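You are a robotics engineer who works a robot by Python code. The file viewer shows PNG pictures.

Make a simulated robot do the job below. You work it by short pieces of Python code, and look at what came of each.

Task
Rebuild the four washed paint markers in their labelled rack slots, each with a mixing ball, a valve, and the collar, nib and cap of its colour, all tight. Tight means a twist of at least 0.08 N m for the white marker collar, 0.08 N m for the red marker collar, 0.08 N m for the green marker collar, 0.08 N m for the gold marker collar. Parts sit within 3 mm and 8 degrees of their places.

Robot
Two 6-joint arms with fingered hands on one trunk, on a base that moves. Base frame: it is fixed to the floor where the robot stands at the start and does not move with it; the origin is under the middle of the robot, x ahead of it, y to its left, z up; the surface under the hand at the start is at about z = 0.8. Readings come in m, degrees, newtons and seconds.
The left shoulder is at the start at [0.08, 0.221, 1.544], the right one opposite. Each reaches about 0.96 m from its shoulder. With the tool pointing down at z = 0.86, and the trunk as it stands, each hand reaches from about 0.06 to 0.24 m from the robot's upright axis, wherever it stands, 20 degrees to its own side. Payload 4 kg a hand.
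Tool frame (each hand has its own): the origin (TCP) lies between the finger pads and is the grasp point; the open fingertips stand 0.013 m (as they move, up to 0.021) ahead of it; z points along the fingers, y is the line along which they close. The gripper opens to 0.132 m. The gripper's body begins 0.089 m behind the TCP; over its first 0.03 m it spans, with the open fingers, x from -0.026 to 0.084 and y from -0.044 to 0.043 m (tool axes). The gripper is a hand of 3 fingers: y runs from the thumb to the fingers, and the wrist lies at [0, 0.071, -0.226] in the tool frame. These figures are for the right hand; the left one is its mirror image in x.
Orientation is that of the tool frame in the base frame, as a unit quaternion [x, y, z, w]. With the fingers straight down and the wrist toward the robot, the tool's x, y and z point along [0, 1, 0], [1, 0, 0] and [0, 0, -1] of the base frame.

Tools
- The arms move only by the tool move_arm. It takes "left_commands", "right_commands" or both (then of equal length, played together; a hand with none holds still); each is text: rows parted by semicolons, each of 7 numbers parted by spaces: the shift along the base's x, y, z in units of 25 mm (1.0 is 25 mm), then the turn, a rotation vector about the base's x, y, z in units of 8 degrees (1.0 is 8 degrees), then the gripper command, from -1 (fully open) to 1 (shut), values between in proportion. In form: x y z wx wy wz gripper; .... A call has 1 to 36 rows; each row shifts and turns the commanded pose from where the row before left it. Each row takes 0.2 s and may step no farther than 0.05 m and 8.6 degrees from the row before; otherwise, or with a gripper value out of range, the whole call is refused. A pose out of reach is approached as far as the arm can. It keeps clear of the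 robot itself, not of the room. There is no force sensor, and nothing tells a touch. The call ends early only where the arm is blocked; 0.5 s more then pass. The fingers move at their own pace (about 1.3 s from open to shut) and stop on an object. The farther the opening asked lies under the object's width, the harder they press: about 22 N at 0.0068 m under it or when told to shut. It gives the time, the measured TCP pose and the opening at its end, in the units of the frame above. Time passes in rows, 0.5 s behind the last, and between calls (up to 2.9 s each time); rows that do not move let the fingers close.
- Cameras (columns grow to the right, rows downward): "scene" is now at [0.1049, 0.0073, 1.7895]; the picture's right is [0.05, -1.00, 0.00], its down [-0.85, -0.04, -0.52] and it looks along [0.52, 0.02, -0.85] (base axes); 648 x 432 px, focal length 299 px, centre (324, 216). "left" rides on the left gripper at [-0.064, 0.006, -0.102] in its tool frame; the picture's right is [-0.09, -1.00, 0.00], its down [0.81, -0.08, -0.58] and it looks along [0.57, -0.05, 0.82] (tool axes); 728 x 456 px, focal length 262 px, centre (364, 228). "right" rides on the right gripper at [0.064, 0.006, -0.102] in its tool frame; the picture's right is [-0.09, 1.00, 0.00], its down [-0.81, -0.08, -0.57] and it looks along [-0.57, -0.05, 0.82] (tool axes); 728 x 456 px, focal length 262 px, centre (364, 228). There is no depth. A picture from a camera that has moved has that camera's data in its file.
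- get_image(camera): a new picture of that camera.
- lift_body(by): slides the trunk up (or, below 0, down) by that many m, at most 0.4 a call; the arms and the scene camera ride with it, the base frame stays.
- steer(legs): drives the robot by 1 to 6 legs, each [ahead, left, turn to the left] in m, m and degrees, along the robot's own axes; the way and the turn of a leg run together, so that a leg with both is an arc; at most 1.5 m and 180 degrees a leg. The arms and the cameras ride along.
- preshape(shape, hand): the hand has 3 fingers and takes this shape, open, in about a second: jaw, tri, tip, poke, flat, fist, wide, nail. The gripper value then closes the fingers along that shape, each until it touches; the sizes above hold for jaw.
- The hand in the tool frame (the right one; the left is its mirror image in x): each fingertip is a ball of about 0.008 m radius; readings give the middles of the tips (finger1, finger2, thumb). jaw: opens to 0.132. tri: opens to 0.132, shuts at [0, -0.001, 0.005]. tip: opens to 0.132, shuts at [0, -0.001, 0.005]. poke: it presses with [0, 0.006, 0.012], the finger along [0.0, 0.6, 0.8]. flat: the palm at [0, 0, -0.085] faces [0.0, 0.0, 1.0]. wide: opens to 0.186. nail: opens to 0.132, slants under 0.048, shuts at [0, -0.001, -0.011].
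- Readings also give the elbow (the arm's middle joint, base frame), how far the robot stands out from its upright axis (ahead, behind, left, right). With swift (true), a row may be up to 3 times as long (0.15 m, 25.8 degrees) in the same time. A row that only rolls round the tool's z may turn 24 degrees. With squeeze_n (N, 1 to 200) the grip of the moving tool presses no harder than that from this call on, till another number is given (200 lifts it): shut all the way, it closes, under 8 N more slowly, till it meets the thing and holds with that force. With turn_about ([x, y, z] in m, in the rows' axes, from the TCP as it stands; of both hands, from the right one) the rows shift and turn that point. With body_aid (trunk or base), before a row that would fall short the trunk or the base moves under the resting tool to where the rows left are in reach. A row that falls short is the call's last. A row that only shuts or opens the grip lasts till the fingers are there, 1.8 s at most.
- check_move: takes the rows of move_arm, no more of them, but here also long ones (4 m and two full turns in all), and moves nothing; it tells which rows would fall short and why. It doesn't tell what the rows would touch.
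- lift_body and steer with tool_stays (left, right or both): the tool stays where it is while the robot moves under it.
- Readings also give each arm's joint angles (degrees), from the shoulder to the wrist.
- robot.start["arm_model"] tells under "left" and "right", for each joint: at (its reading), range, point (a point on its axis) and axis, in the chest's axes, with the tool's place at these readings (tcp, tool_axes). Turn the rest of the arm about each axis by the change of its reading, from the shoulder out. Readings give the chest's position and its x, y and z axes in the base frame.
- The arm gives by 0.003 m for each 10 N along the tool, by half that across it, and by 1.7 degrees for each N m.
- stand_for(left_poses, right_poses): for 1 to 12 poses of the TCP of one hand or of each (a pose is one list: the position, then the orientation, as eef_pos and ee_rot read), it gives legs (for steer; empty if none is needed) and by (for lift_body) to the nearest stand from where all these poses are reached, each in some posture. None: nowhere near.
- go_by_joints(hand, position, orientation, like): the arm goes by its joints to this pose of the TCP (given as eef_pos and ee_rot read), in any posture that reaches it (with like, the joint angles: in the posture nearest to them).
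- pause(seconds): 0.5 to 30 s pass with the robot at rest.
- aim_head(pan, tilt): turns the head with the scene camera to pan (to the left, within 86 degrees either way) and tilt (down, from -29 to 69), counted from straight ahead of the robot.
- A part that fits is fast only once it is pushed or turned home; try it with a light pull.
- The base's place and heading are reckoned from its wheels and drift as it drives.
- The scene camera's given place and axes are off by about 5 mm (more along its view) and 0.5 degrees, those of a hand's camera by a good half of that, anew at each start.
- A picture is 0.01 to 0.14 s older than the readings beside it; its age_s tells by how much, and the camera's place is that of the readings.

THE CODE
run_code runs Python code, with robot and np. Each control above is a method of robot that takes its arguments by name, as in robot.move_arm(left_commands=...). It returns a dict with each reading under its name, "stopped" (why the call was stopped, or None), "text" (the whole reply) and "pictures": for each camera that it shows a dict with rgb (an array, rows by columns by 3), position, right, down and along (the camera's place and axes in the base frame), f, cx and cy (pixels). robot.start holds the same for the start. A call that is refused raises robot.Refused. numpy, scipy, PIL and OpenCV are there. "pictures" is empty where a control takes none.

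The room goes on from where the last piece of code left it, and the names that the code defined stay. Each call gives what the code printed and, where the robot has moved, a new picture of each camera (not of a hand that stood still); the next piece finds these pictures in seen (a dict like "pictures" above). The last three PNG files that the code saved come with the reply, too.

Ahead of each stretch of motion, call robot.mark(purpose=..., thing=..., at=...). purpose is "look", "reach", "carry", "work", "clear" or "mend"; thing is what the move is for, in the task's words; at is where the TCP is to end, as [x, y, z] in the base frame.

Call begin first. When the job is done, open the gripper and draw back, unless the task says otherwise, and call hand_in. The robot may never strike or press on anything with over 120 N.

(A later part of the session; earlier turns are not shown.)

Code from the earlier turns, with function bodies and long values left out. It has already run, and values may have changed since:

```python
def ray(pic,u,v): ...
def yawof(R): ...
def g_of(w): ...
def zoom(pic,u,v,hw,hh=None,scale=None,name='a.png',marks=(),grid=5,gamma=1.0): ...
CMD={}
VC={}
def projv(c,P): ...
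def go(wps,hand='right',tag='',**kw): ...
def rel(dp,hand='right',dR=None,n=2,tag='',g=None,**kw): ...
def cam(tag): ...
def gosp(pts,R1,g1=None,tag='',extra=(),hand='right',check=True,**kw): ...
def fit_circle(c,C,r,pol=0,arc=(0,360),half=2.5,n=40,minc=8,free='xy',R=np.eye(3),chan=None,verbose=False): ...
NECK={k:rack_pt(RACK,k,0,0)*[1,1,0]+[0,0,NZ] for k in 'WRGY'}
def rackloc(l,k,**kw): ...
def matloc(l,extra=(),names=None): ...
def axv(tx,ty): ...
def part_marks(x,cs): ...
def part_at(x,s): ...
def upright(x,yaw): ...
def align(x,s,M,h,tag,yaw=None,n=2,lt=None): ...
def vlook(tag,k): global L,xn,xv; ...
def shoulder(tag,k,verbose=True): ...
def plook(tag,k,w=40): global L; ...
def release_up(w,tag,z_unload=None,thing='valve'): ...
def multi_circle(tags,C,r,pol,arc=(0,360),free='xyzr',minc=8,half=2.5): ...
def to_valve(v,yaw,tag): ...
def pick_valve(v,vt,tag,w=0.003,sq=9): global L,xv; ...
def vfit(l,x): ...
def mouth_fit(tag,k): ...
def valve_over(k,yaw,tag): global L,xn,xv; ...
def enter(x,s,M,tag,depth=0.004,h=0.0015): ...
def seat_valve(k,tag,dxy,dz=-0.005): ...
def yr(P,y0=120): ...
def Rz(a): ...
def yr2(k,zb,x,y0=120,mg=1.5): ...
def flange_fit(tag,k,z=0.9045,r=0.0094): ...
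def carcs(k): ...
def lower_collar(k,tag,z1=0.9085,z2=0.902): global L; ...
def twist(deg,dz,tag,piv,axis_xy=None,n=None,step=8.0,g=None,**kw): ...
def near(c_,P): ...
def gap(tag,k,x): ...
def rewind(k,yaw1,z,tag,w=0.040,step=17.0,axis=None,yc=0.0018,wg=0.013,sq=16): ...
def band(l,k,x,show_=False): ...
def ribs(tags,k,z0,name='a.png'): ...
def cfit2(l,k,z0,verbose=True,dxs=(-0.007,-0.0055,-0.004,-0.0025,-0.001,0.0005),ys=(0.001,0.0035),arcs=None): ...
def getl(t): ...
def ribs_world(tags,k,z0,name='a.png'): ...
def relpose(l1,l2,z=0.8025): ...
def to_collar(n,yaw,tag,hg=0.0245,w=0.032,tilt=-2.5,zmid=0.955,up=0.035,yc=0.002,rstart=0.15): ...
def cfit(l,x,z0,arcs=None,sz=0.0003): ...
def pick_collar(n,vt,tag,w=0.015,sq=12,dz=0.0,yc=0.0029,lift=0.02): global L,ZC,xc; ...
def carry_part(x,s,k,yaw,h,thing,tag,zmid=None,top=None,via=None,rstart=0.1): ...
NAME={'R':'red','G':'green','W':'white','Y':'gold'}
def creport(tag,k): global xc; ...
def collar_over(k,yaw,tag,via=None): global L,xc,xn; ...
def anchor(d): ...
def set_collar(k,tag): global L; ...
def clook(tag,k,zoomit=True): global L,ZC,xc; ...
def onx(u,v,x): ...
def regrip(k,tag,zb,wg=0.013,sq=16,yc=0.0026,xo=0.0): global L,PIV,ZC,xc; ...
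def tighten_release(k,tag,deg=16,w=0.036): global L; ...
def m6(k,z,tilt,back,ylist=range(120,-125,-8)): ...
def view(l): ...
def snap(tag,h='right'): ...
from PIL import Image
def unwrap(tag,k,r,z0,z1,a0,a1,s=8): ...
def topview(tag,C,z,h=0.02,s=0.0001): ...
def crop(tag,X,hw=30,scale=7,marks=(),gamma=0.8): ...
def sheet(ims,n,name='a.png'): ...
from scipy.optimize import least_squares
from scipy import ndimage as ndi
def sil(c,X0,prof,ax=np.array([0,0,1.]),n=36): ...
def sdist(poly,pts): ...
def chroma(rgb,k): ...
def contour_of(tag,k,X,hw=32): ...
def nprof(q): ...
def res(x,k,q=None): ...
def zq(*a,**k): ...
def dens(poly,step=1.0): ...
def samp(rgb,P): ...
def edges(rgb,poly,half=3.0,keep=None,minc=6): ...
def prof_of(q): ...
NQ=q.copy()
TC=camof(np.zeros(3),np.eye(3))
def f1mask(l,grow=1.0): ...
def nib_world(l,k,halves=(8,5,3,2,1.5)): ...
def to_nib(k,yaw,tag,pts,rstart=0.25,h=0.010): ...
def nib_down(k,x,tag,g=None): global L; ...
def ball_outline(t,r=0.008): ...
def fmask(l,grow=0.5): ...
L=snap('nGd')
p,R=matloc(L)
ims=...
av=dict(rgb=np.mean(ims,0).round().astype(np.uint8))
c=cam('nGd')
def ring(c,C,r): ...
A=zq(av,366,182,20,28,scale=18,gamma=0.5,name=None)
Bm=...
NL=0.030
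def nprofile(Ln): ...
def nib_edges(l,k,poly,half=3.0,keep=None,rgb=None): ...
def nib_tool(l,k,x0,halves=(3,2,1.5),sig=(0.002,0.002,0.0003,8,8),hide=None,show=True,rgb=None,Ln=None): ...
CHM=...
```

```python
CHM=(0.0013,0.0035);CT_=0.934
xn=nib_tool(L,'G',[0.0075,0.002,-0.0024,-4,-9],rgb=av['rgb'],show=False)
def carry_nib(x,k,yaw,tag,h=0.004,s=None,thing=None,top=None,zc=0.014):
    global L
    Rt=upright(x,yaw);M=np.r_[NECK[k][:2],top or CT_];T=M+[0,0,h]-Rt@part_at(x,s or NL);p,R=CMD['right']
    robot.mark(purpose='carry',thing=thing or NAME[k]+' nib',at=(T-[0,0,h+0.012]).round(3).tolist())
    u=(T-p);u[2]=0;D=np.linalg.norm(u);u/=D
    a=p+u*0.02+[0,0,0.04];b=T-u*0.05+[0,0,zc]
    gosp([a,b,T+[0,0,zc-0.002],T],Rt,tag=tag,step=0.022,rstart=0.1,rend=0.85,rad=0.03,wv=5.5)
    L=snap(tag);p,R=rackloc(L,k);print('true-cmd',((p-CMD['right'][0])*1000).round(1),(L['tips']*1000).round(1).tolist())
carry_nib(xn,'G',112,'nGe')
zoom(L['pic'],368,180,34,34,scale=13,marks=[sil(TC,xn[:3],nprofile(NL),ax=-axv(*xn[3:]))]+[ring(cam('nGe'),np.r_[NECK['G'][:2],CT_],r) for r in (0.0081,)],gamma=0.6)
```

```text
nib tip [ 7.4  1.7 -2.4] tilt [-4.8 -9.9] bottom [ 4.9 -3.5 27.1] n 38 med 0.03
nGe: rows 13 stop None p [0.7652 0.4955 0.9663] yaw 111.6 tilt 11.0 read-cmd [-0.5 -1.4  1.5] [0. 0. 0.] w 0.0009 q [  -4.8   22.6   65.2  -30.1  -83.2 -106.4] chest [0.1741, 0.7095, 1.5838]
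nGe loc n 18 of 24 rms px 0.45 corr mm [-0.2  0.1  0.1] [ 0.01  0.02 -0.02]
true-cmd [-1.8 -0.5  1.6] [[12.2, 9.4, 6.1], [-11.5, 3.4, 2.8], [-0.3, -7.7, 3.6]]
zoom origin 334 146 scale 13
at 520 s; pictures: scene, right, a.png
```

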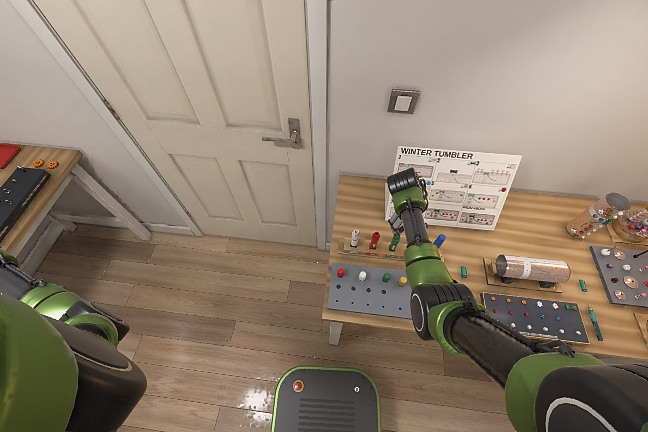

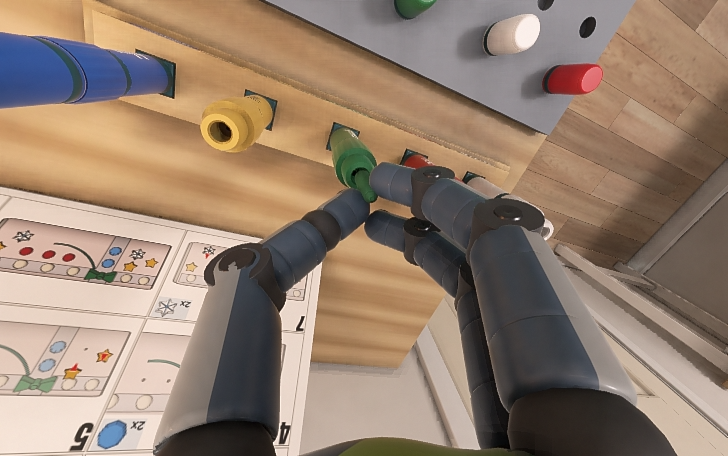

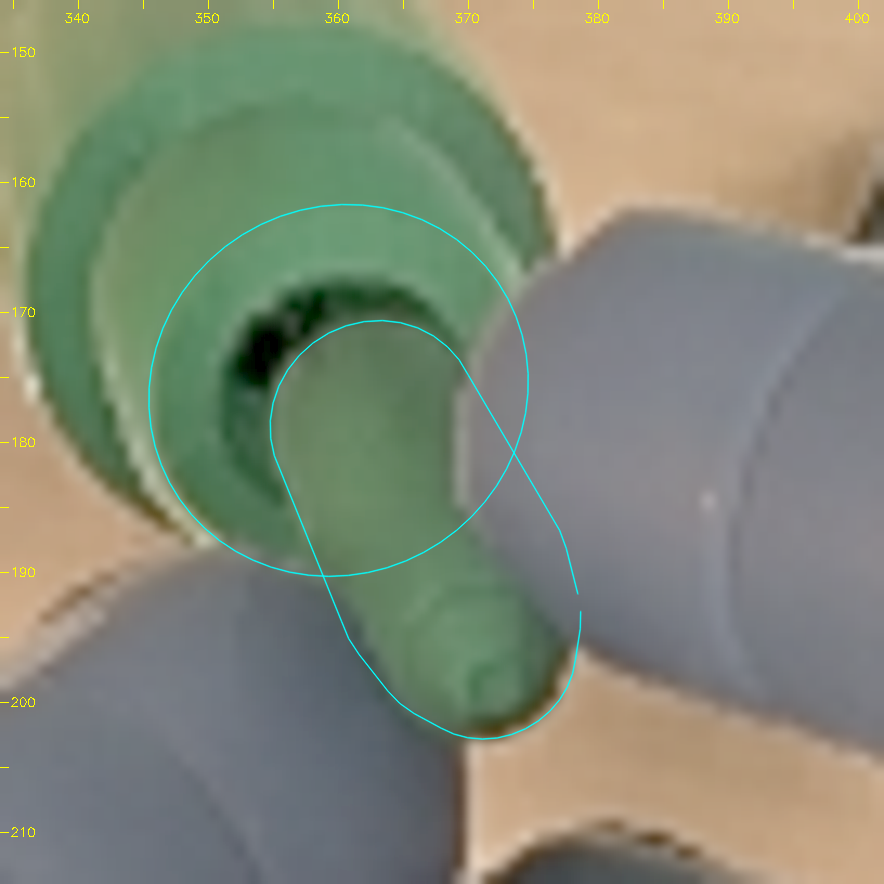

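```python
def avg_snap(l,n=4):
    ims=[l['pic']['rgb'].astype(float)]+[robot.get_image(camera='right')['pictures']['right']['rgb'].astype(float) for i in range(n)]
    l['pic']=dict(l['pic'],rgb=np.mean(ims,0).round().astype(np.uint8))
def holefit(l,k,x,show=True,arc=(-70,110),r=0.0053):
    c=dict(cam(l['tag']));c['rgb']=l['pic']['rgb'];p,R=VC[l['tag']];a0=yawof(R)+90
    best=None
    for dx in (-0.002,0,0.002):
        for dy in (-0.002,0,0.002):
            try: y=fit_circle(c,np.r_[NECK[k][:2]+[dx,dy],CT_],r,pol=1,arc=(a0+arc[0]+50,a0+arc[1]),half=2.5,minc=5)
            except Exception: y=None
            if y is None: continue
            t=np.radians(np.linspace(a0+arc[0]+50,a0+arc[1],40));D=np.c_[np.cos(t),np.sin(t),0*t];g=c['rgb'].astype(np.float32).mean(2)
            sc=np.mean(samp(g,projv(c,y[:3]+D*(r+0.0007))[None])-samp(g,projv(c,y[:3]+D*(r-0.0007))[None]))
            if best is None or sc>best[0]: best=(sc,y)
    y=best[1];b=p+R@part_at(x,NL)
    print('hole',y.round(4),'score',round(float(best[0]),1),'vs neck',((y[:2]-NECK[k][:2])*1000).round(1),'nib bottom - hole',((b-y[:3])*1000).round(1),'axis',(R@axv(*x[3:])).round(3))
    if show: zoom(l['pic'],364,178,34,34,scale=13,marks=[sil(TC,x[:3],nprofile(NL),ax=-axv(*x[3:]))]+[ring(c,y[:3],rr) for rr in (r,0.0081)]+[ring(c,np.r_[y[:2],0.9205],0.0128)],gamma=0.6)
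    return y[:3]
avg_snap(L);M=holefit(L,'G',xn)
```

```text
hole [0.7589 0.4955 0.934  0.0053] score 62.3 vs neck [0.3 0.2] nib bottom - hole [-2.  -0.8  5.6] axis [ 0.     0.001 -1.   ]
zoom origin 330 144 scale 13
at 520 s; pictures: a.png
```

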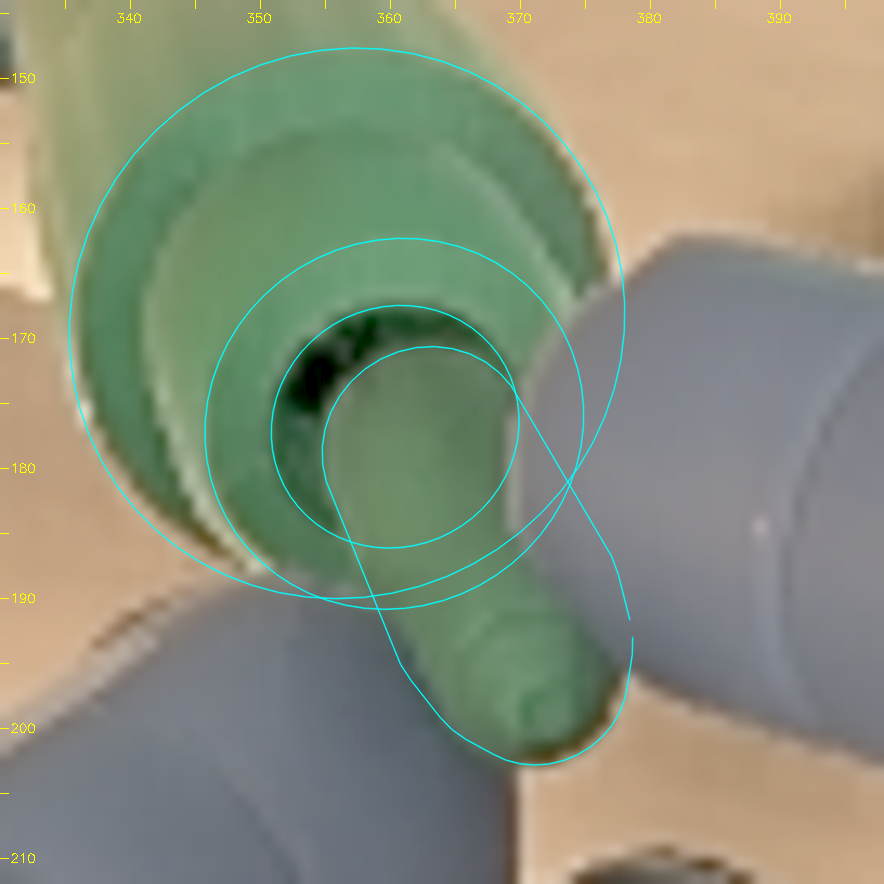

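```python
OFFM=np.array([-0.001,-0.0006,0.0014])
def nib_over(x,M,k,tag,h=0.0008,w=0.5):
    global L
    pv,Rv=VC[L['tag']];pc,Rc=CMD['right'];d=M+[0,0,h]-(pv+Rv@part_at(x,NL));off=pv-pc;d+=w*(off-OFFM);print('shift',(d*1000).round(1))
    go([dict(p=pc+d*[1,1,0.5],n=1),dict(p=pc+d,n=1)],tag=tag);L=snap(tag);p,R=rackloc(L,k);print('true-cmd',((p-CMD['right'][0])*1000).round(1),(L['tips']*1000).round(1).tolist());avg_snap(L,3)
nib_over(xn,M,'G','nGf');M2=holefit(L,'G',xn)
```

```text
shift [ 1.7  0.8 -4.7]
nGf: rows 2 stop None p [0.7682 0.4958 0.9609] yaw 111.6 tilt 10.9 read-cmd [ 0.9 -1.9  0.8] [ 0.  -0.1  0. ] w 0.0009 q [  -4.9   23.3   63.3  -30.2  -82.1 -105.8] chest [0.1743, 0.7095, 1.5838]
nGf loc n 18 of 24 rms px 0.33 corr mm [0.3 0.7 0.2] [ 0.03 -0.02  0.01]
true-cmd [ 0.4 -0.4  1.5] [[12.2, 9.4, 6.1], [-11.5, 3.4, 2.8], [-0.3, -7.7, 3.6]]
hole [0.7587 0.4954 0.934  0.0053] score 65.4 vs neck [0.1 0.1] nib bottom - hole [2.  0.3 0.8] axis [ 0.002  0.    -1.   ]
zoom origin 330 144 scale 13
at 521 s; pictures: scene, right, a.png
```

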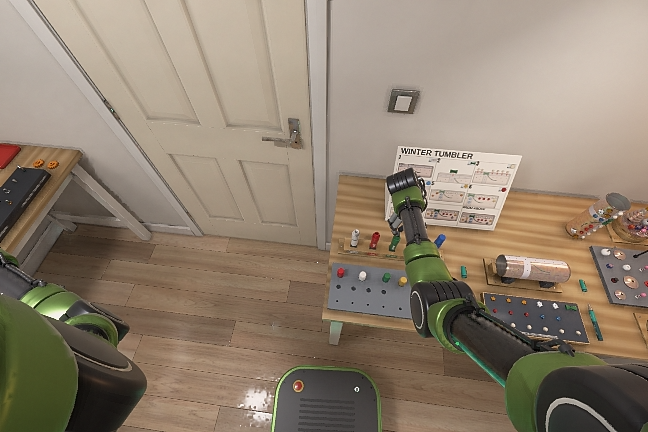

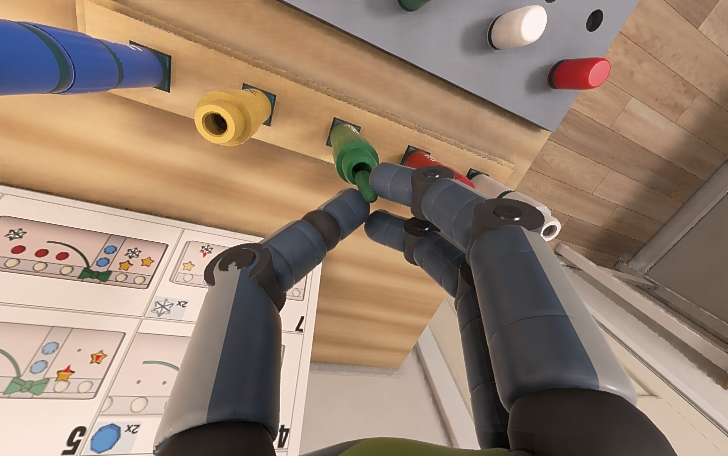

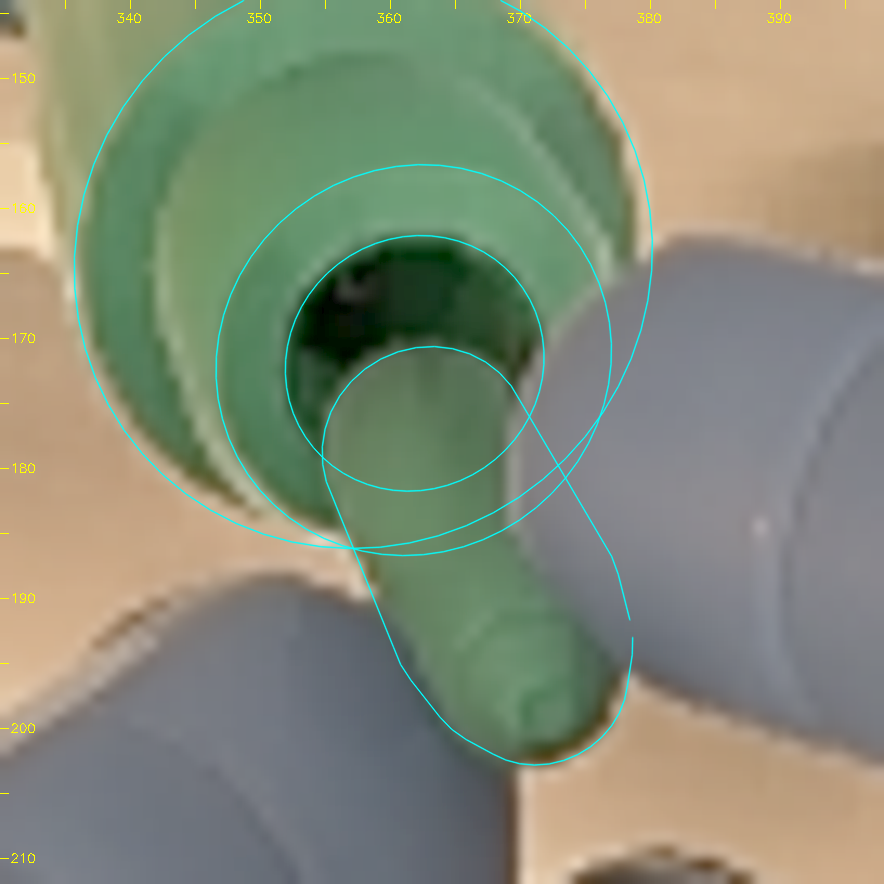

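```python
def nib_enter(x,M,k,tag,depth=0.003,w=0.5,h=0.0006):
    global L
    pv,Rv=VC[L['tag']];pc,Rc=CMD['right'];d=M-(pv+Rv@part_at(x,NL));off=pv-pc;d+=w*(off-OFFM);print('shift',(d*1000).round(1))
    go([dict(p=pc+d+[0,0,h],n=1),dict(n=1),dict(p=pc+d-[0,0,depth],n=2)],tag=tag);L=snap(tag);p,R=rackloc(L,k);print('true-cmd',((p-CMD['right'][0])*1000).round(1),(L['tips']*1000).round(1).tolist());avg_snap(L,3)
nib_enter(xn,M2,'G','nGg');M3=holefit(L,'G',xn)
```

```text
shift [-1.3 -0.2 -0.8]
nGg: rows 4 stop None p [0.7664 0.4963 0.956 ] yaw 111.6 tilt 11.0 read-cmd [ 0.4 -1.2 -0.3] [0. 0. 0.] w 0.0009 q [  -4.9   23.    62.8  -30.2  -81.5 -105.4] chest [0.1742, 0.7095, 1.5838]
nGg loc n 18 of 24 rms px 0.41 corr mm [0.3 0.6 0.2] [ 0.03 -0.02 -0.  ]
true-cmd [-0.7 -0.3 -0.5] [[12.2, 9.4, 6.1], [-11.5, 3.4, 2.8], [-0.3, -7.7, 3.6]]
hole [0.7586 0.4953 0.934  0.0053] score 35.3 vs neck [ 0. -0.] nib bottom - hole [-0.4  0.3 -4.9] axis [ 0. -0. -1.]
zoom origin 330 144 scale 13
at 522 s; pictures: scene, right, a.png
```

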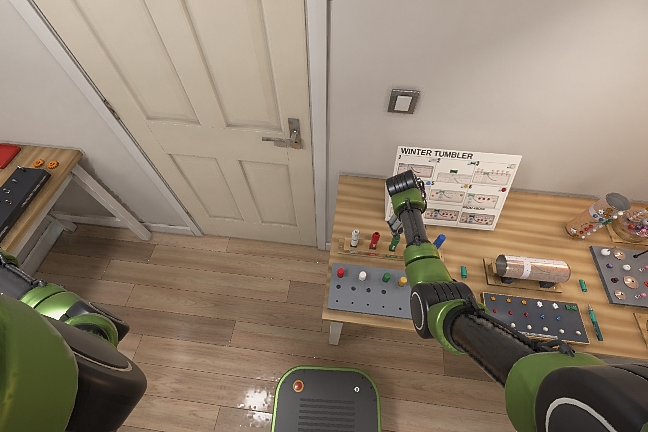

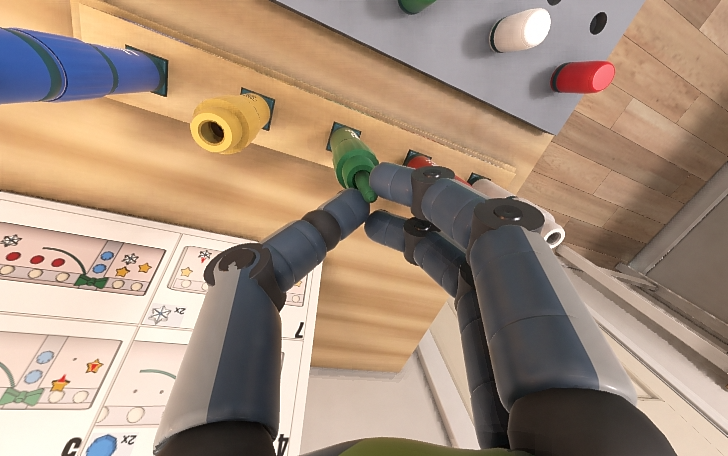

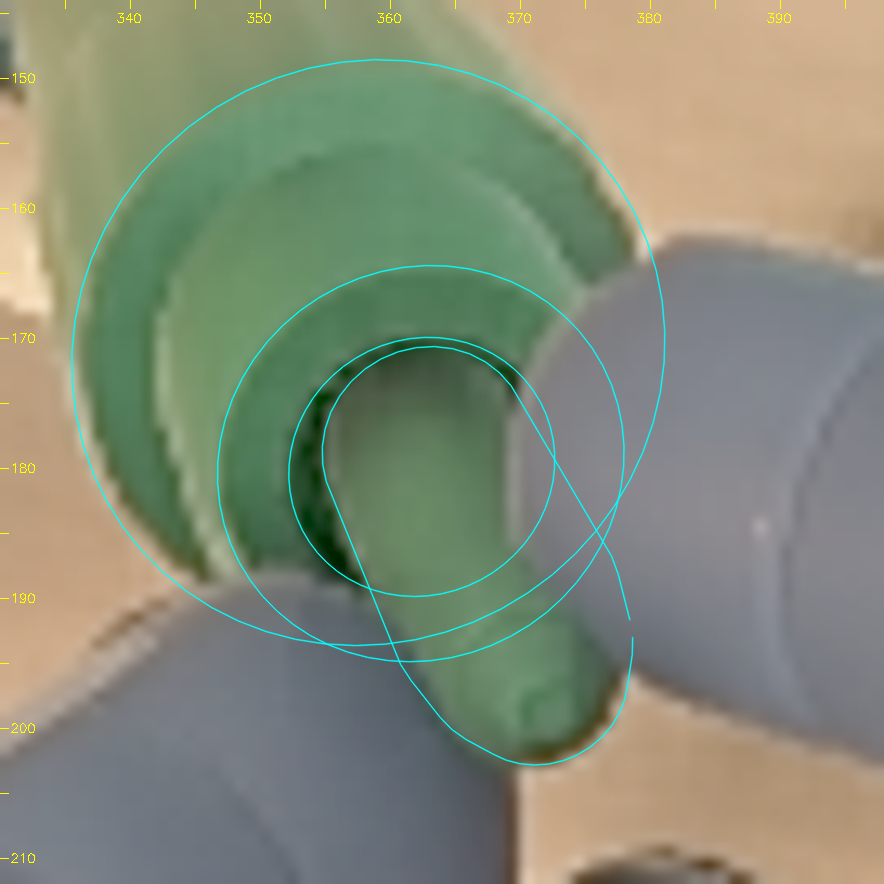

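```python
def nib_state(k,tag,x,show=True):
    global L
    L=snap(tag);p,R=rackloc(L,k);print('true-cmd',((p-CMD['right'][0])*1000).round(1),(L['tips']*1000).round(1).tolist());avg_snap(L,3)
    t=p+R@x[:3];print('tip if not slipped',t.round(4),'stands out',round((t[2]-CT_)*1000,1))
    c=cam(tag)
    if show: zoom(L['pic'],366,180,36,36,scale=12,marks=[sil(TC,x[:3],nprofile(0.012),ax=-axv(*x[3:]))]+[ring(c,np.r_[NECK[k][:2],CT_],0.0081),ring(c,np.r_[NECK[k][:2],0.9205],0.0128)],gamma=0.6)
robot.mark(purpose='work',thing='green nib',at=(CMD['right'][0]-[0,0,0.009]).round(3).tolist())
rel([0,0,-0.009],n=3,tag='nGh');nib_state('G','nGh',xn)
```

```text
nGh: rows 3 stop None p [0.7667 0.4968 0.9474] yaw 111.6 tilt 10.9 read-cmd [ 0.7 -0.7  0.1] [ 0.  -0.1  0. ] w 0.0006 q [  -4.8   23.5   60.7  -30.4  -80.  -104.5] chest [0.1742, 0.7095, 1.5838]
nGh loc n 20 of 24 rms px 0.22 corr mm [ 0.2 -0.7  0.2] [-0.05 -0.01  0.02]
true-cmd [-0.2 -0.5  0.8] [[12.2, 9.4, 6.1], [-11.5, 3.4, 2.8], [-0.3, -7.7, 3.6]]
tip if not slipped [0.7588 0.4953 0.9514] stands out 17.4
zoom origin 330 144 scale 12
at 523 s; pictures: scene, right, a.png
```

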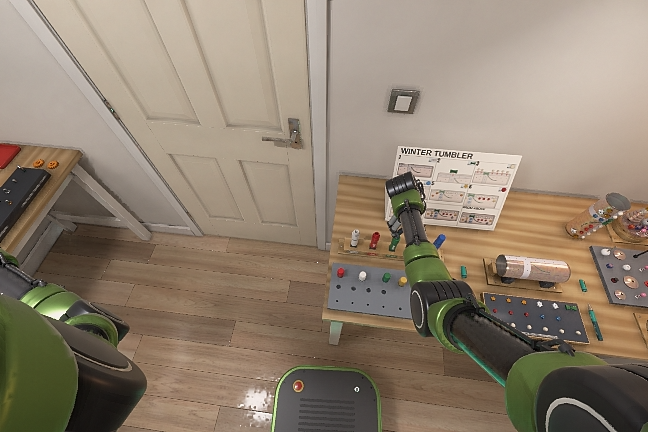

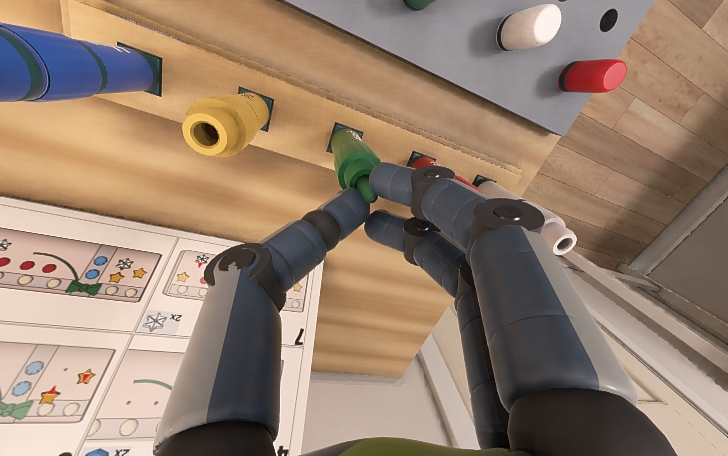

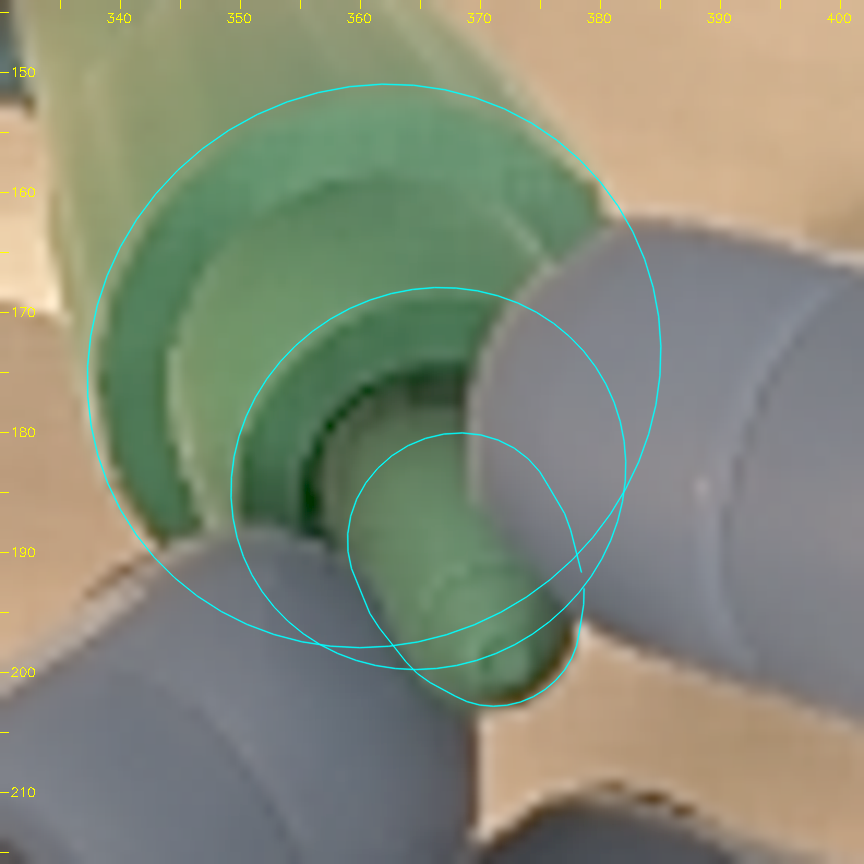

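```python
go([dict(g=g_of(0.012),n=1,gnow=True),dict(p=CMD['right'][0]+[0,0,0.002],n=1)],tag='nGi');nib_state('G','nGi',xn)
```

```text
nGi: rows 2 stop None p [0.7659 0.4959 0.9492] yaw 111.6 tilt 10.9 read-cmd [-0.1 -1.6 -0.1] [ 0.  -0.1  0. ] w 0.0121 q [  -4.8   23.4   60.9  -30.3  -80.2 -104.6] chest [0.1742, 0.7095, 1.5838]
nGi loc n 20 of 24 rms px 0.31 corr mm [0.1 0.2 0.1] [ 0.01 -0.01  0.01]
true-cmd [-0.3 -0.6 -0. ] [[12.4, 15.2, 6.5], [-13.2, 13.3, 5.2], [0.0, -14.9, 3.8]]
tip if not slipped [0.7587 0.4952 0.9525] stands out 18.5
zoom origin 330 144 scale 12
at 525 s; pictures: scene, right, a.png
```

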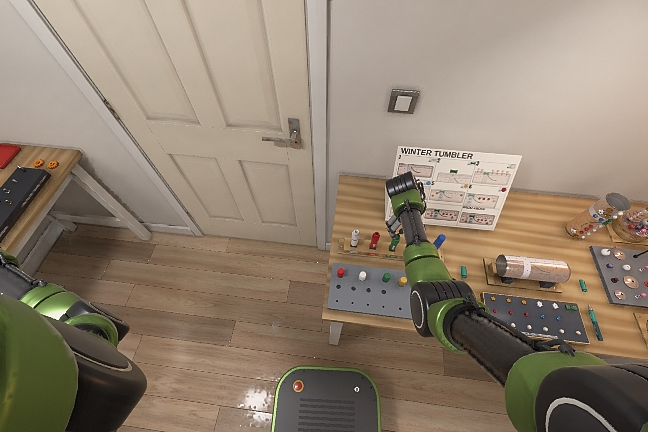

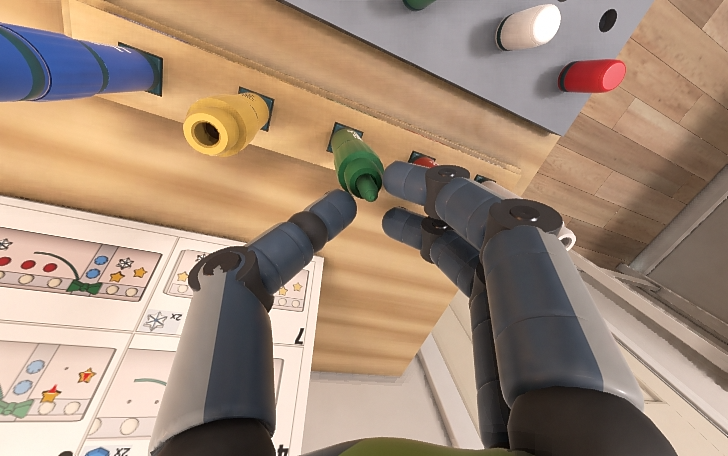

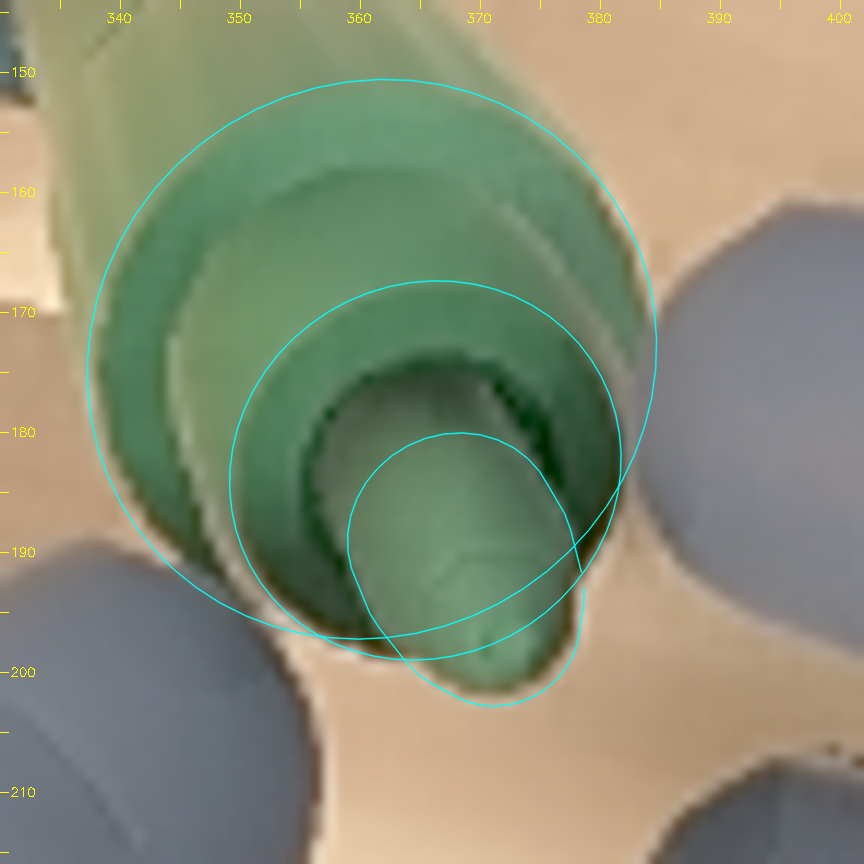

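```python
def standout(l,k,P0=0.017,show=True,usef=False):
    """collar top and nib tip in one picture, both on the marker's axis"""
    c=dict(cam(l['tag']));c['rgb']=l['pic']['rgb'];p,R=VC[l['tag']];a0=yawof(R)+90
    M=holefit(l,k,xn,show=False,arc=(-110,100));P=P0;ub=projv(c,M[None])[0];fm=fmask(l,1.5)
    foot=np.r_[NECK[k][:2],0.812];ax=(M-foot)/np.linalg.norm(M-foot)
    S=lambda y:sil(c,M+ax*y[0]+[y[1],y[2],0],nprofile(0.010),ax=ax);y=np.array([P,0,0.])
    for half in (4,3,2,1.5):
        ut=projv(c,(M+ax*(y[0]-0.005))[None])[0];dv=(ut-ub)/np.linalg.norm(ut-ub)
        E=nib_edges(l,k,S(y),half,keep=lambda Q:((Q-ut)@dv>0)&fm(Q))
        so=least_squares(lambda z:np.r_[sdist(S(z),E),z[1:]/0.00005],y,x_scale=0.001,loss='cauchy',f_scale=0.5,max_nfev=20);y=so.x
    tip=M+ax*y[0];print('stands out',round(y[0]*1000,1),'n',len(E),'med',np.median(abs(so.fun)).round(2),'tip in tool',(R.T@(tip-p)*1000).round(1))
    if show: zoom(l['pic'],366,182,34,34,scale=13,marks=[S(y),ring(c,M,0.0053),ring(c,M,0.0081)],gamma=0.6)
    return tip
tip=standout(L,'G')
```

```text
hole [0.7587 0.4954 0.934  0.0053] score 29.2 vs neck [0.1 0.1] nib bottom - hole [  0.   -0.2 -11.5] axis [ 0.003  0.001 -1.   ]
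stands out 17.4 n 27 med 0.23 tip in tool [ 7.1  1.6 -1.2]
zoom origin 332 148 scale 13
at 525 s; pictures: a.png
```

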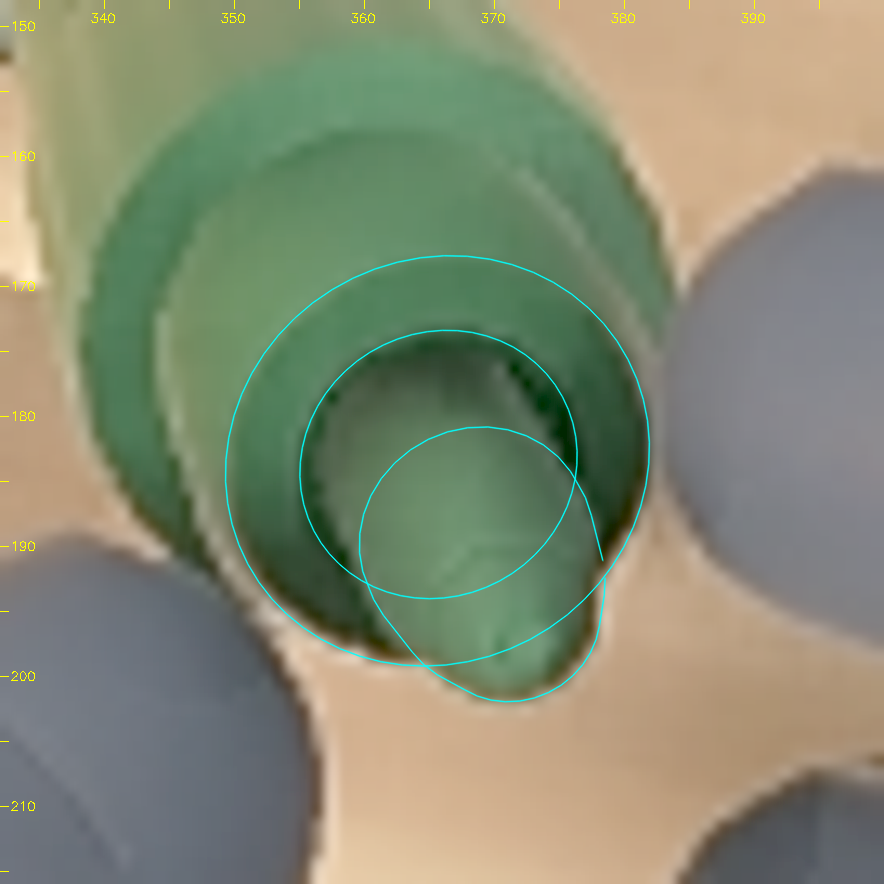

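```python
pc,Rc=CMD['right']
go([dict(p=pc+[0,0,0.0015],n=1),dict(g=g_of(0.0),n=1,gnow=True),dict(n=1)],tag='nGj',squeeze_n=12)
L=snap('nGj');p,R=rackloc(L,'G');print('true-cmd',((p-CMD['right'][0])*1000).round(1),(L['tips']*1000).round(1).tolist());avg_snap(L,3);tip=standout(L,'G');Image.open('a.png').save('b.png')
rel([0,0,-0.005],n=3,tag='nGk')
L=snap('nGk');p,R=rackloc(L,'G');print('true-cmd',((p-CMD['right'][0])*1000).round(1),(L['tips']*1000).round(1).tolist());avg_snap(L,3);tip=standout(L,'G',0.015)
```

```text
nGj: rows 3 stop None p [0.7663 0.4968 0.9499] yaw 111.6 tilt 10.9 read-cmd [ 0.3 -0.7 -0.9] [ 0.  -0.1  0. ] w 0.0017 q [  -4.8   23.4   61.3  -30.3  -80.5 -104.8] chest [0.1741, 0.7095, 1.5838]
nGj loc n 20 of 24 rms px 0.36 corr mm [ 0.4  0.1 -0.1] [ 0.01 -0.02  0.03]
true-cmd [ 0.1 -0.4 -0.8] [[11.4, 8.5, 5.0], [-11.3, 0.9, 3.1], [-0.4, -7.1, 2.0]]
hole [0.7588 0.4928 0.934  0.0053] score 29.3 vs neck [ 0.2 -2.5] nib bottom - hole [  0.3   2.7 -10.7] axis [ 0.002 -0.    -1.   ]
stands out 35.0 n 12 med 0.3 tip in tool [ 10.2   1.3 -18.3]
zoom origin 332 148 scale 13
nGk: rows 3 stop None p [0.7661 0.4967 0.9481] yaw 111.6 tilt 10.9 read-cmd [ 0.1 -0.8  2.3] [ 0.  -0.1  0. ] w 0.0012 q [  -4.9   23.7   60.3  -30.4  -79.9 -104.4] chest [0.1742, 0.7088, 1.584]
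nGk loc n 20 of 24 rms px 0.24 corr mm [ 0.5 -0.3  0.3] [-0.03 -0.03 -0.  ]
true-cmd [ 0.3 -0.1  2.6] [[11.4, 8.5, 5.0], [-11.3, 0.9, 3.1], [-0.4, -7.1, 2.0]]
hole [0.7596 0.4932 0.934  0.0053] score 27.5 vs neck [ 0.9 -2.1] nib bottom - hole [ -0.2   2.6 -12.3] axis [ 0.003 -0.    -1.   ]
stands out 31.1 n 11 med 0.44 tip in tool [  9.1   0.9 -16.1]
zoom origin 332 148 scale 13
at 527 s; pictures: scene, right, b.png, a.png
```

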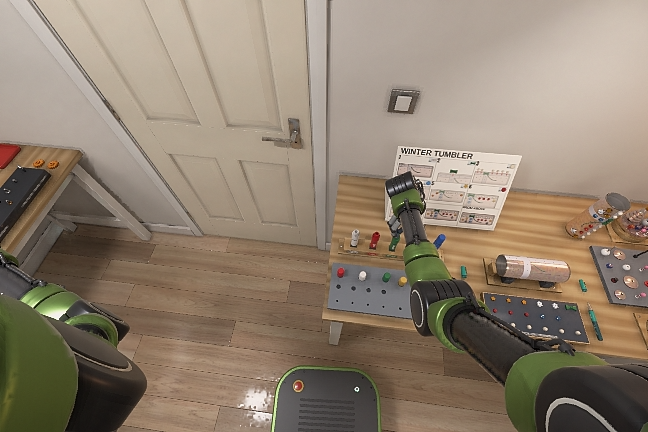

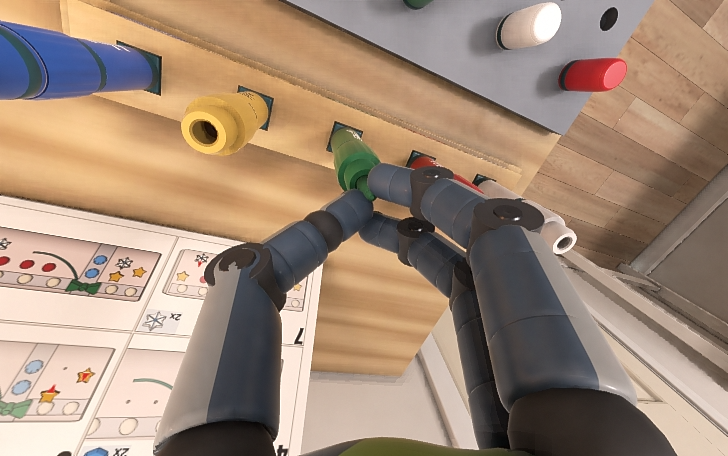

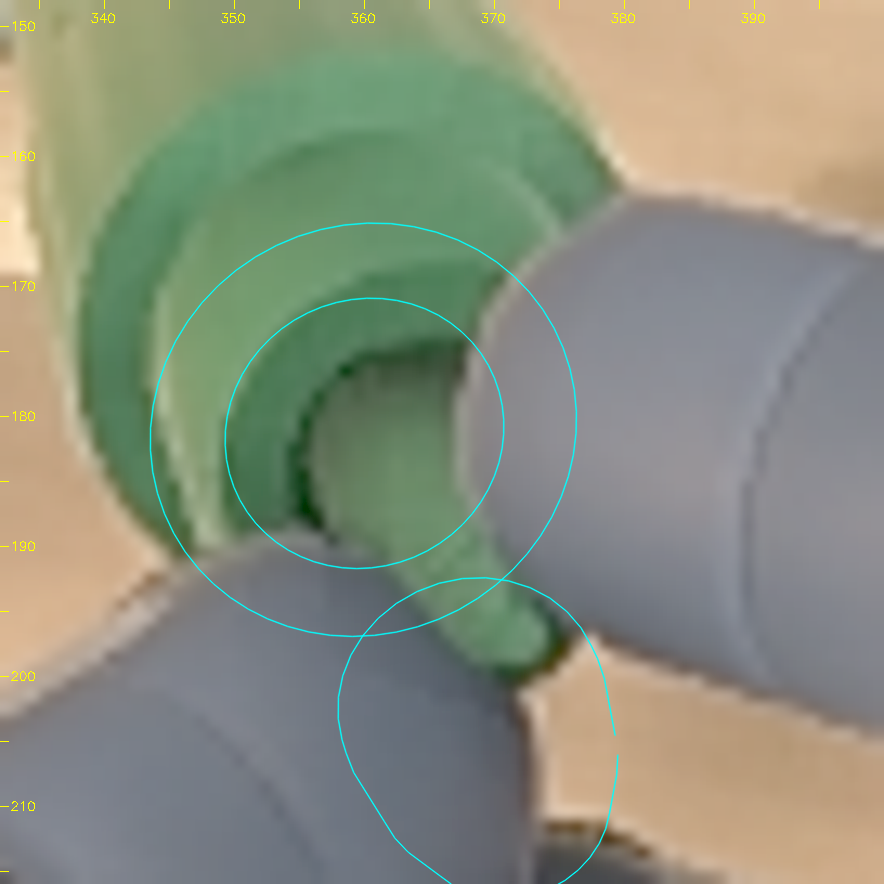

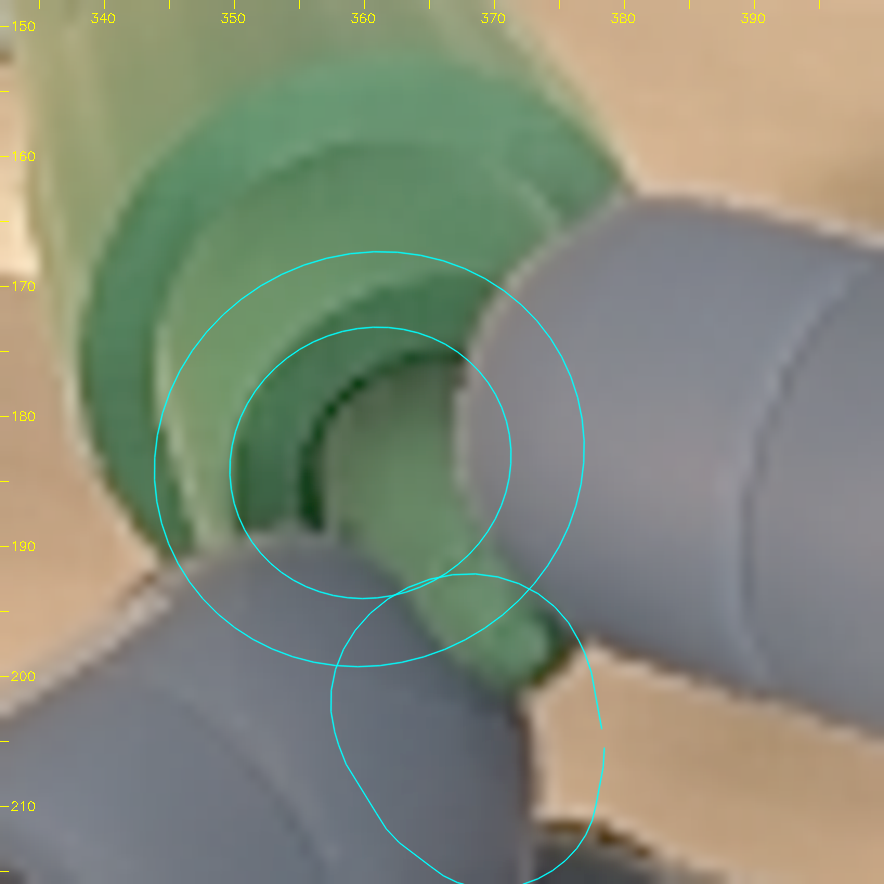

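```python
def nlook(tag,k):
    global L
    L=snap(tag);p,R=rackloc(L,k);print('z',round(p[2],4),'true-cmd',((p-CMD['right'][0])*1000).round(1),(L['tips']*1000).round(1).tolist());avg_snap(L,3)
def cmp(tags,u=366,v=180,hw=28,hh=32,scale=7): sheet([zq(getl(t)['pic'],u,v,hw,hh,scale=scale,name=None,gamma=0.6) for t in tags],min(4,len(tags)))
rel([0,0,-0.0035],n=2,tag='nGl');nlook('nGl','G');cmp(['nGi','nGj','nGk','nGl'])
```

```text
nGl: rows 2 stop None p [0.7668 0.497  0.9469] yaw 111.6 tilt 10.8 read-cmd [ 0.8 -0.5  4.6] [-0.1 -0.1  0. ] w 0.0014 q [  -4.8   23.8   59.9  -30.5  -79.6 -104.3] chest [0.1721, 0.7104, 1.5836]
nGl loc n 19 of 24 rms px 0.14 corr mm [ 0.8 -0.3  0.1] [-0.03 -0.04  0.05]
z 0.9468 true-cmd [ 0.5 -0.3  4.5] [[11.4, 8.5, 5.0], [-11.3, 0.9, 3.1], [-0.4, -7.1, 2.0]]
at 528 s; pictures: scene, a.png
```

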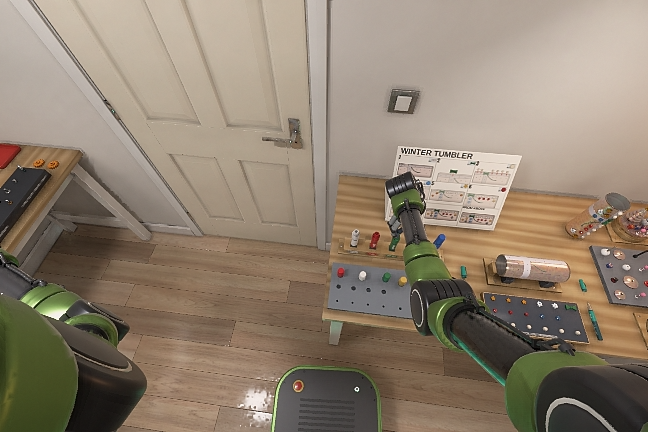

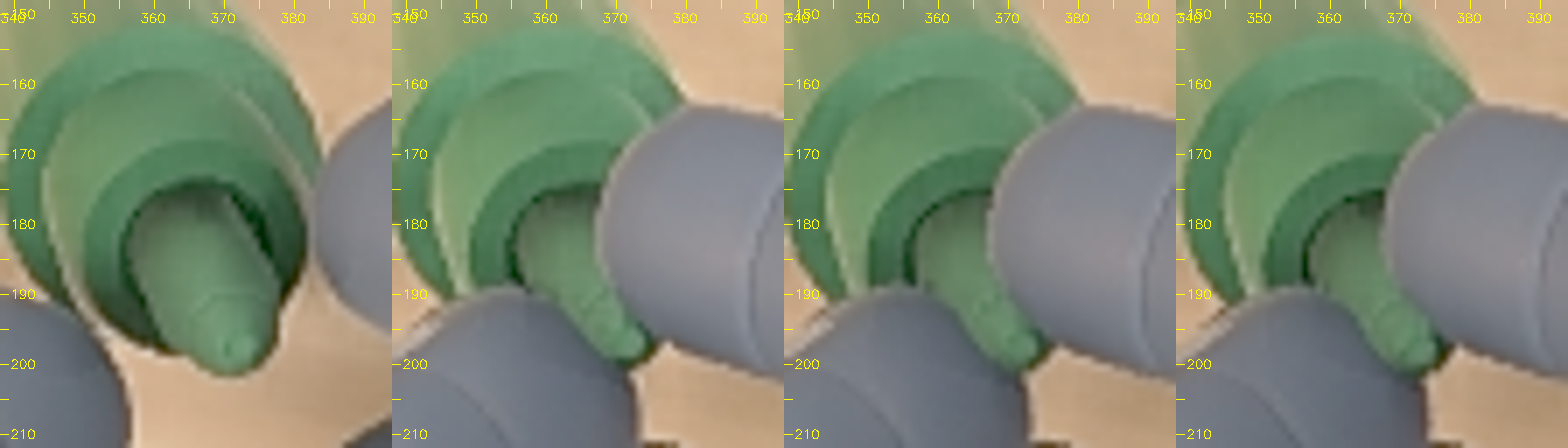

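```python
pc,Rc=CMD['right'];xy0=pc[:2]+[-0.0004,-0.0002]
robot.mark(purpose='work',thing='green nib',at=[round(xy0[0],3),round(xy0[1],3),0.954])
go([dict(p=pc+[0,0,0.003],g=g_of(0.010),n=1,gnow=True),dict(n=1),dict(p=np.r_[xy0,0.961],n=2),dict(g=1.0,n=1,gnow=True),dict(n=1)],tag='nGm',squeeze_n=22);nlook('nGm','G')
cmp(['nGi','nGl','nGm'])
```

```text
nGm: rows 6 stop None p [0.7646 0.4963 0.9617] yaw 111.6 tilt 10.9 read-cmd [-1.  -1.   0.7] [ 0.  -0.1  0. ] w 0.0 q [  -4.8   22.8   64.1  -30.1  -82.3 -106. ] chest [0.1729, 0.709, 1.5848]
nGm loc n 20 of 24 rms px 0.37 corr mm [ 0.4 -0.8 -0. ] [-0.05 -0.03  0.01]
z 0.9615 true-cmd [-0.7 -0.6  0.5] [[11.8, 0.8, 4.0], [-12.1, 2.5, 2.9], [-0.9, -2.8, 0.8]]
at 530 s; pictures: scene, right, a.png
```

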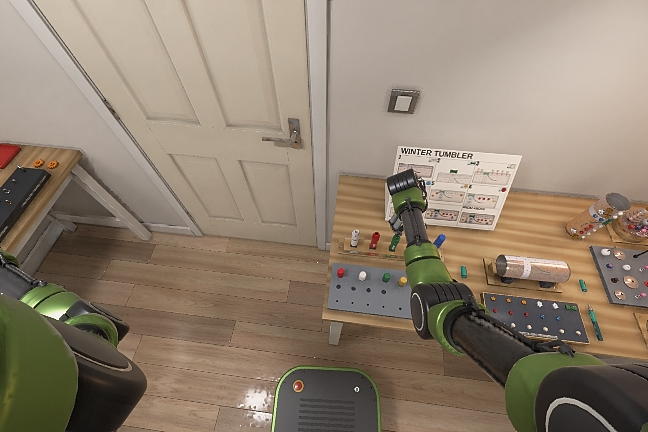

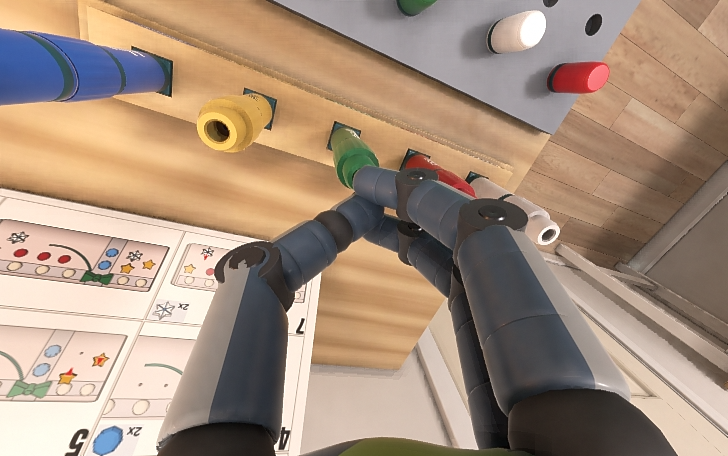

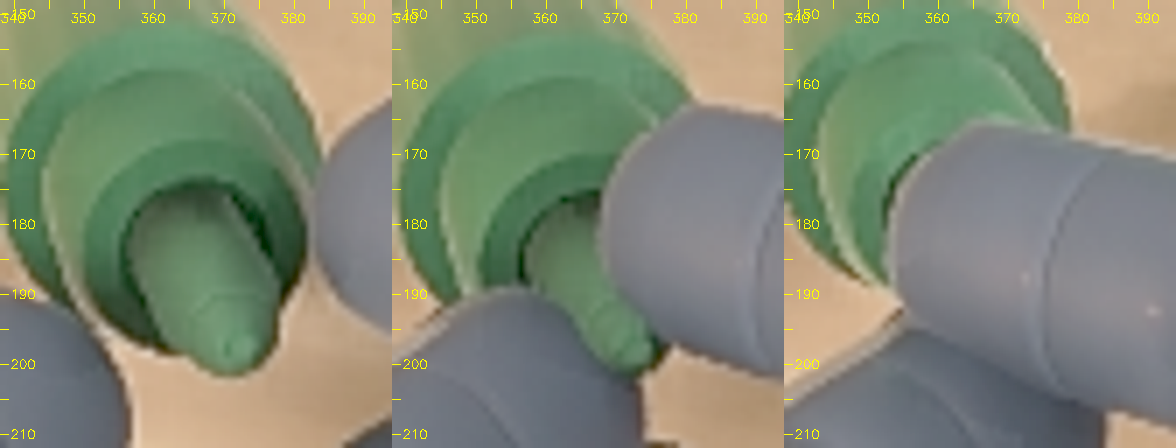

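```python
def nest(l):
    t=np.array(l['tips']);return t[0]+0.55*(t[2]-t[0])
p,R=VC['nGm'];N_=p+R@nest(L);d=np.array([0.7587,0.4954])-N_[:2];print(N_,d*1000)
pc,Rc=CMD['right'];xy0=pc[:2]+d
go([dict(p=np.r_[xy0,0.959],n=1),dict(p=np.r_[xy0,0.951],n=3)],tag='nGn');nlook('nGn','G');p,R=VC['nGn'];print(p+R@nest(L))
cmp(['nGi','nGm','nGn'])
```

```text
[0.76055938 0.49399754 0.95949088] [-1.85938062  1.40245758]
nGn: rows 4 stop None p [0.7651 0.4952 0.9575] yaw 111.7 tilt 10.8 read-cmd [ 1.4 -3.5  6.5] [-0.  -0.2  0.1] w 0.0 q [  -4.8   23.1   62.7  -30.3  -81.4 -105.4] chest [0.172, 0.7097, 1.5842]
nGn loc n 19 of 24 rms px 0.4 corr mm [ 0.   0.3 -0.1] [ 0.03 -0.    0.01]
z 0.9573 true-cmd [ 0.9 -2.1  6.3] [[12.1, 1.3, 3.0], [-11.9, 0.9, 2.3], [0.0, 0.8, -0.9]]
[0.75914842 0.49554284 0.95706697]
at 532 s; pictures: scene, right, a.png
```

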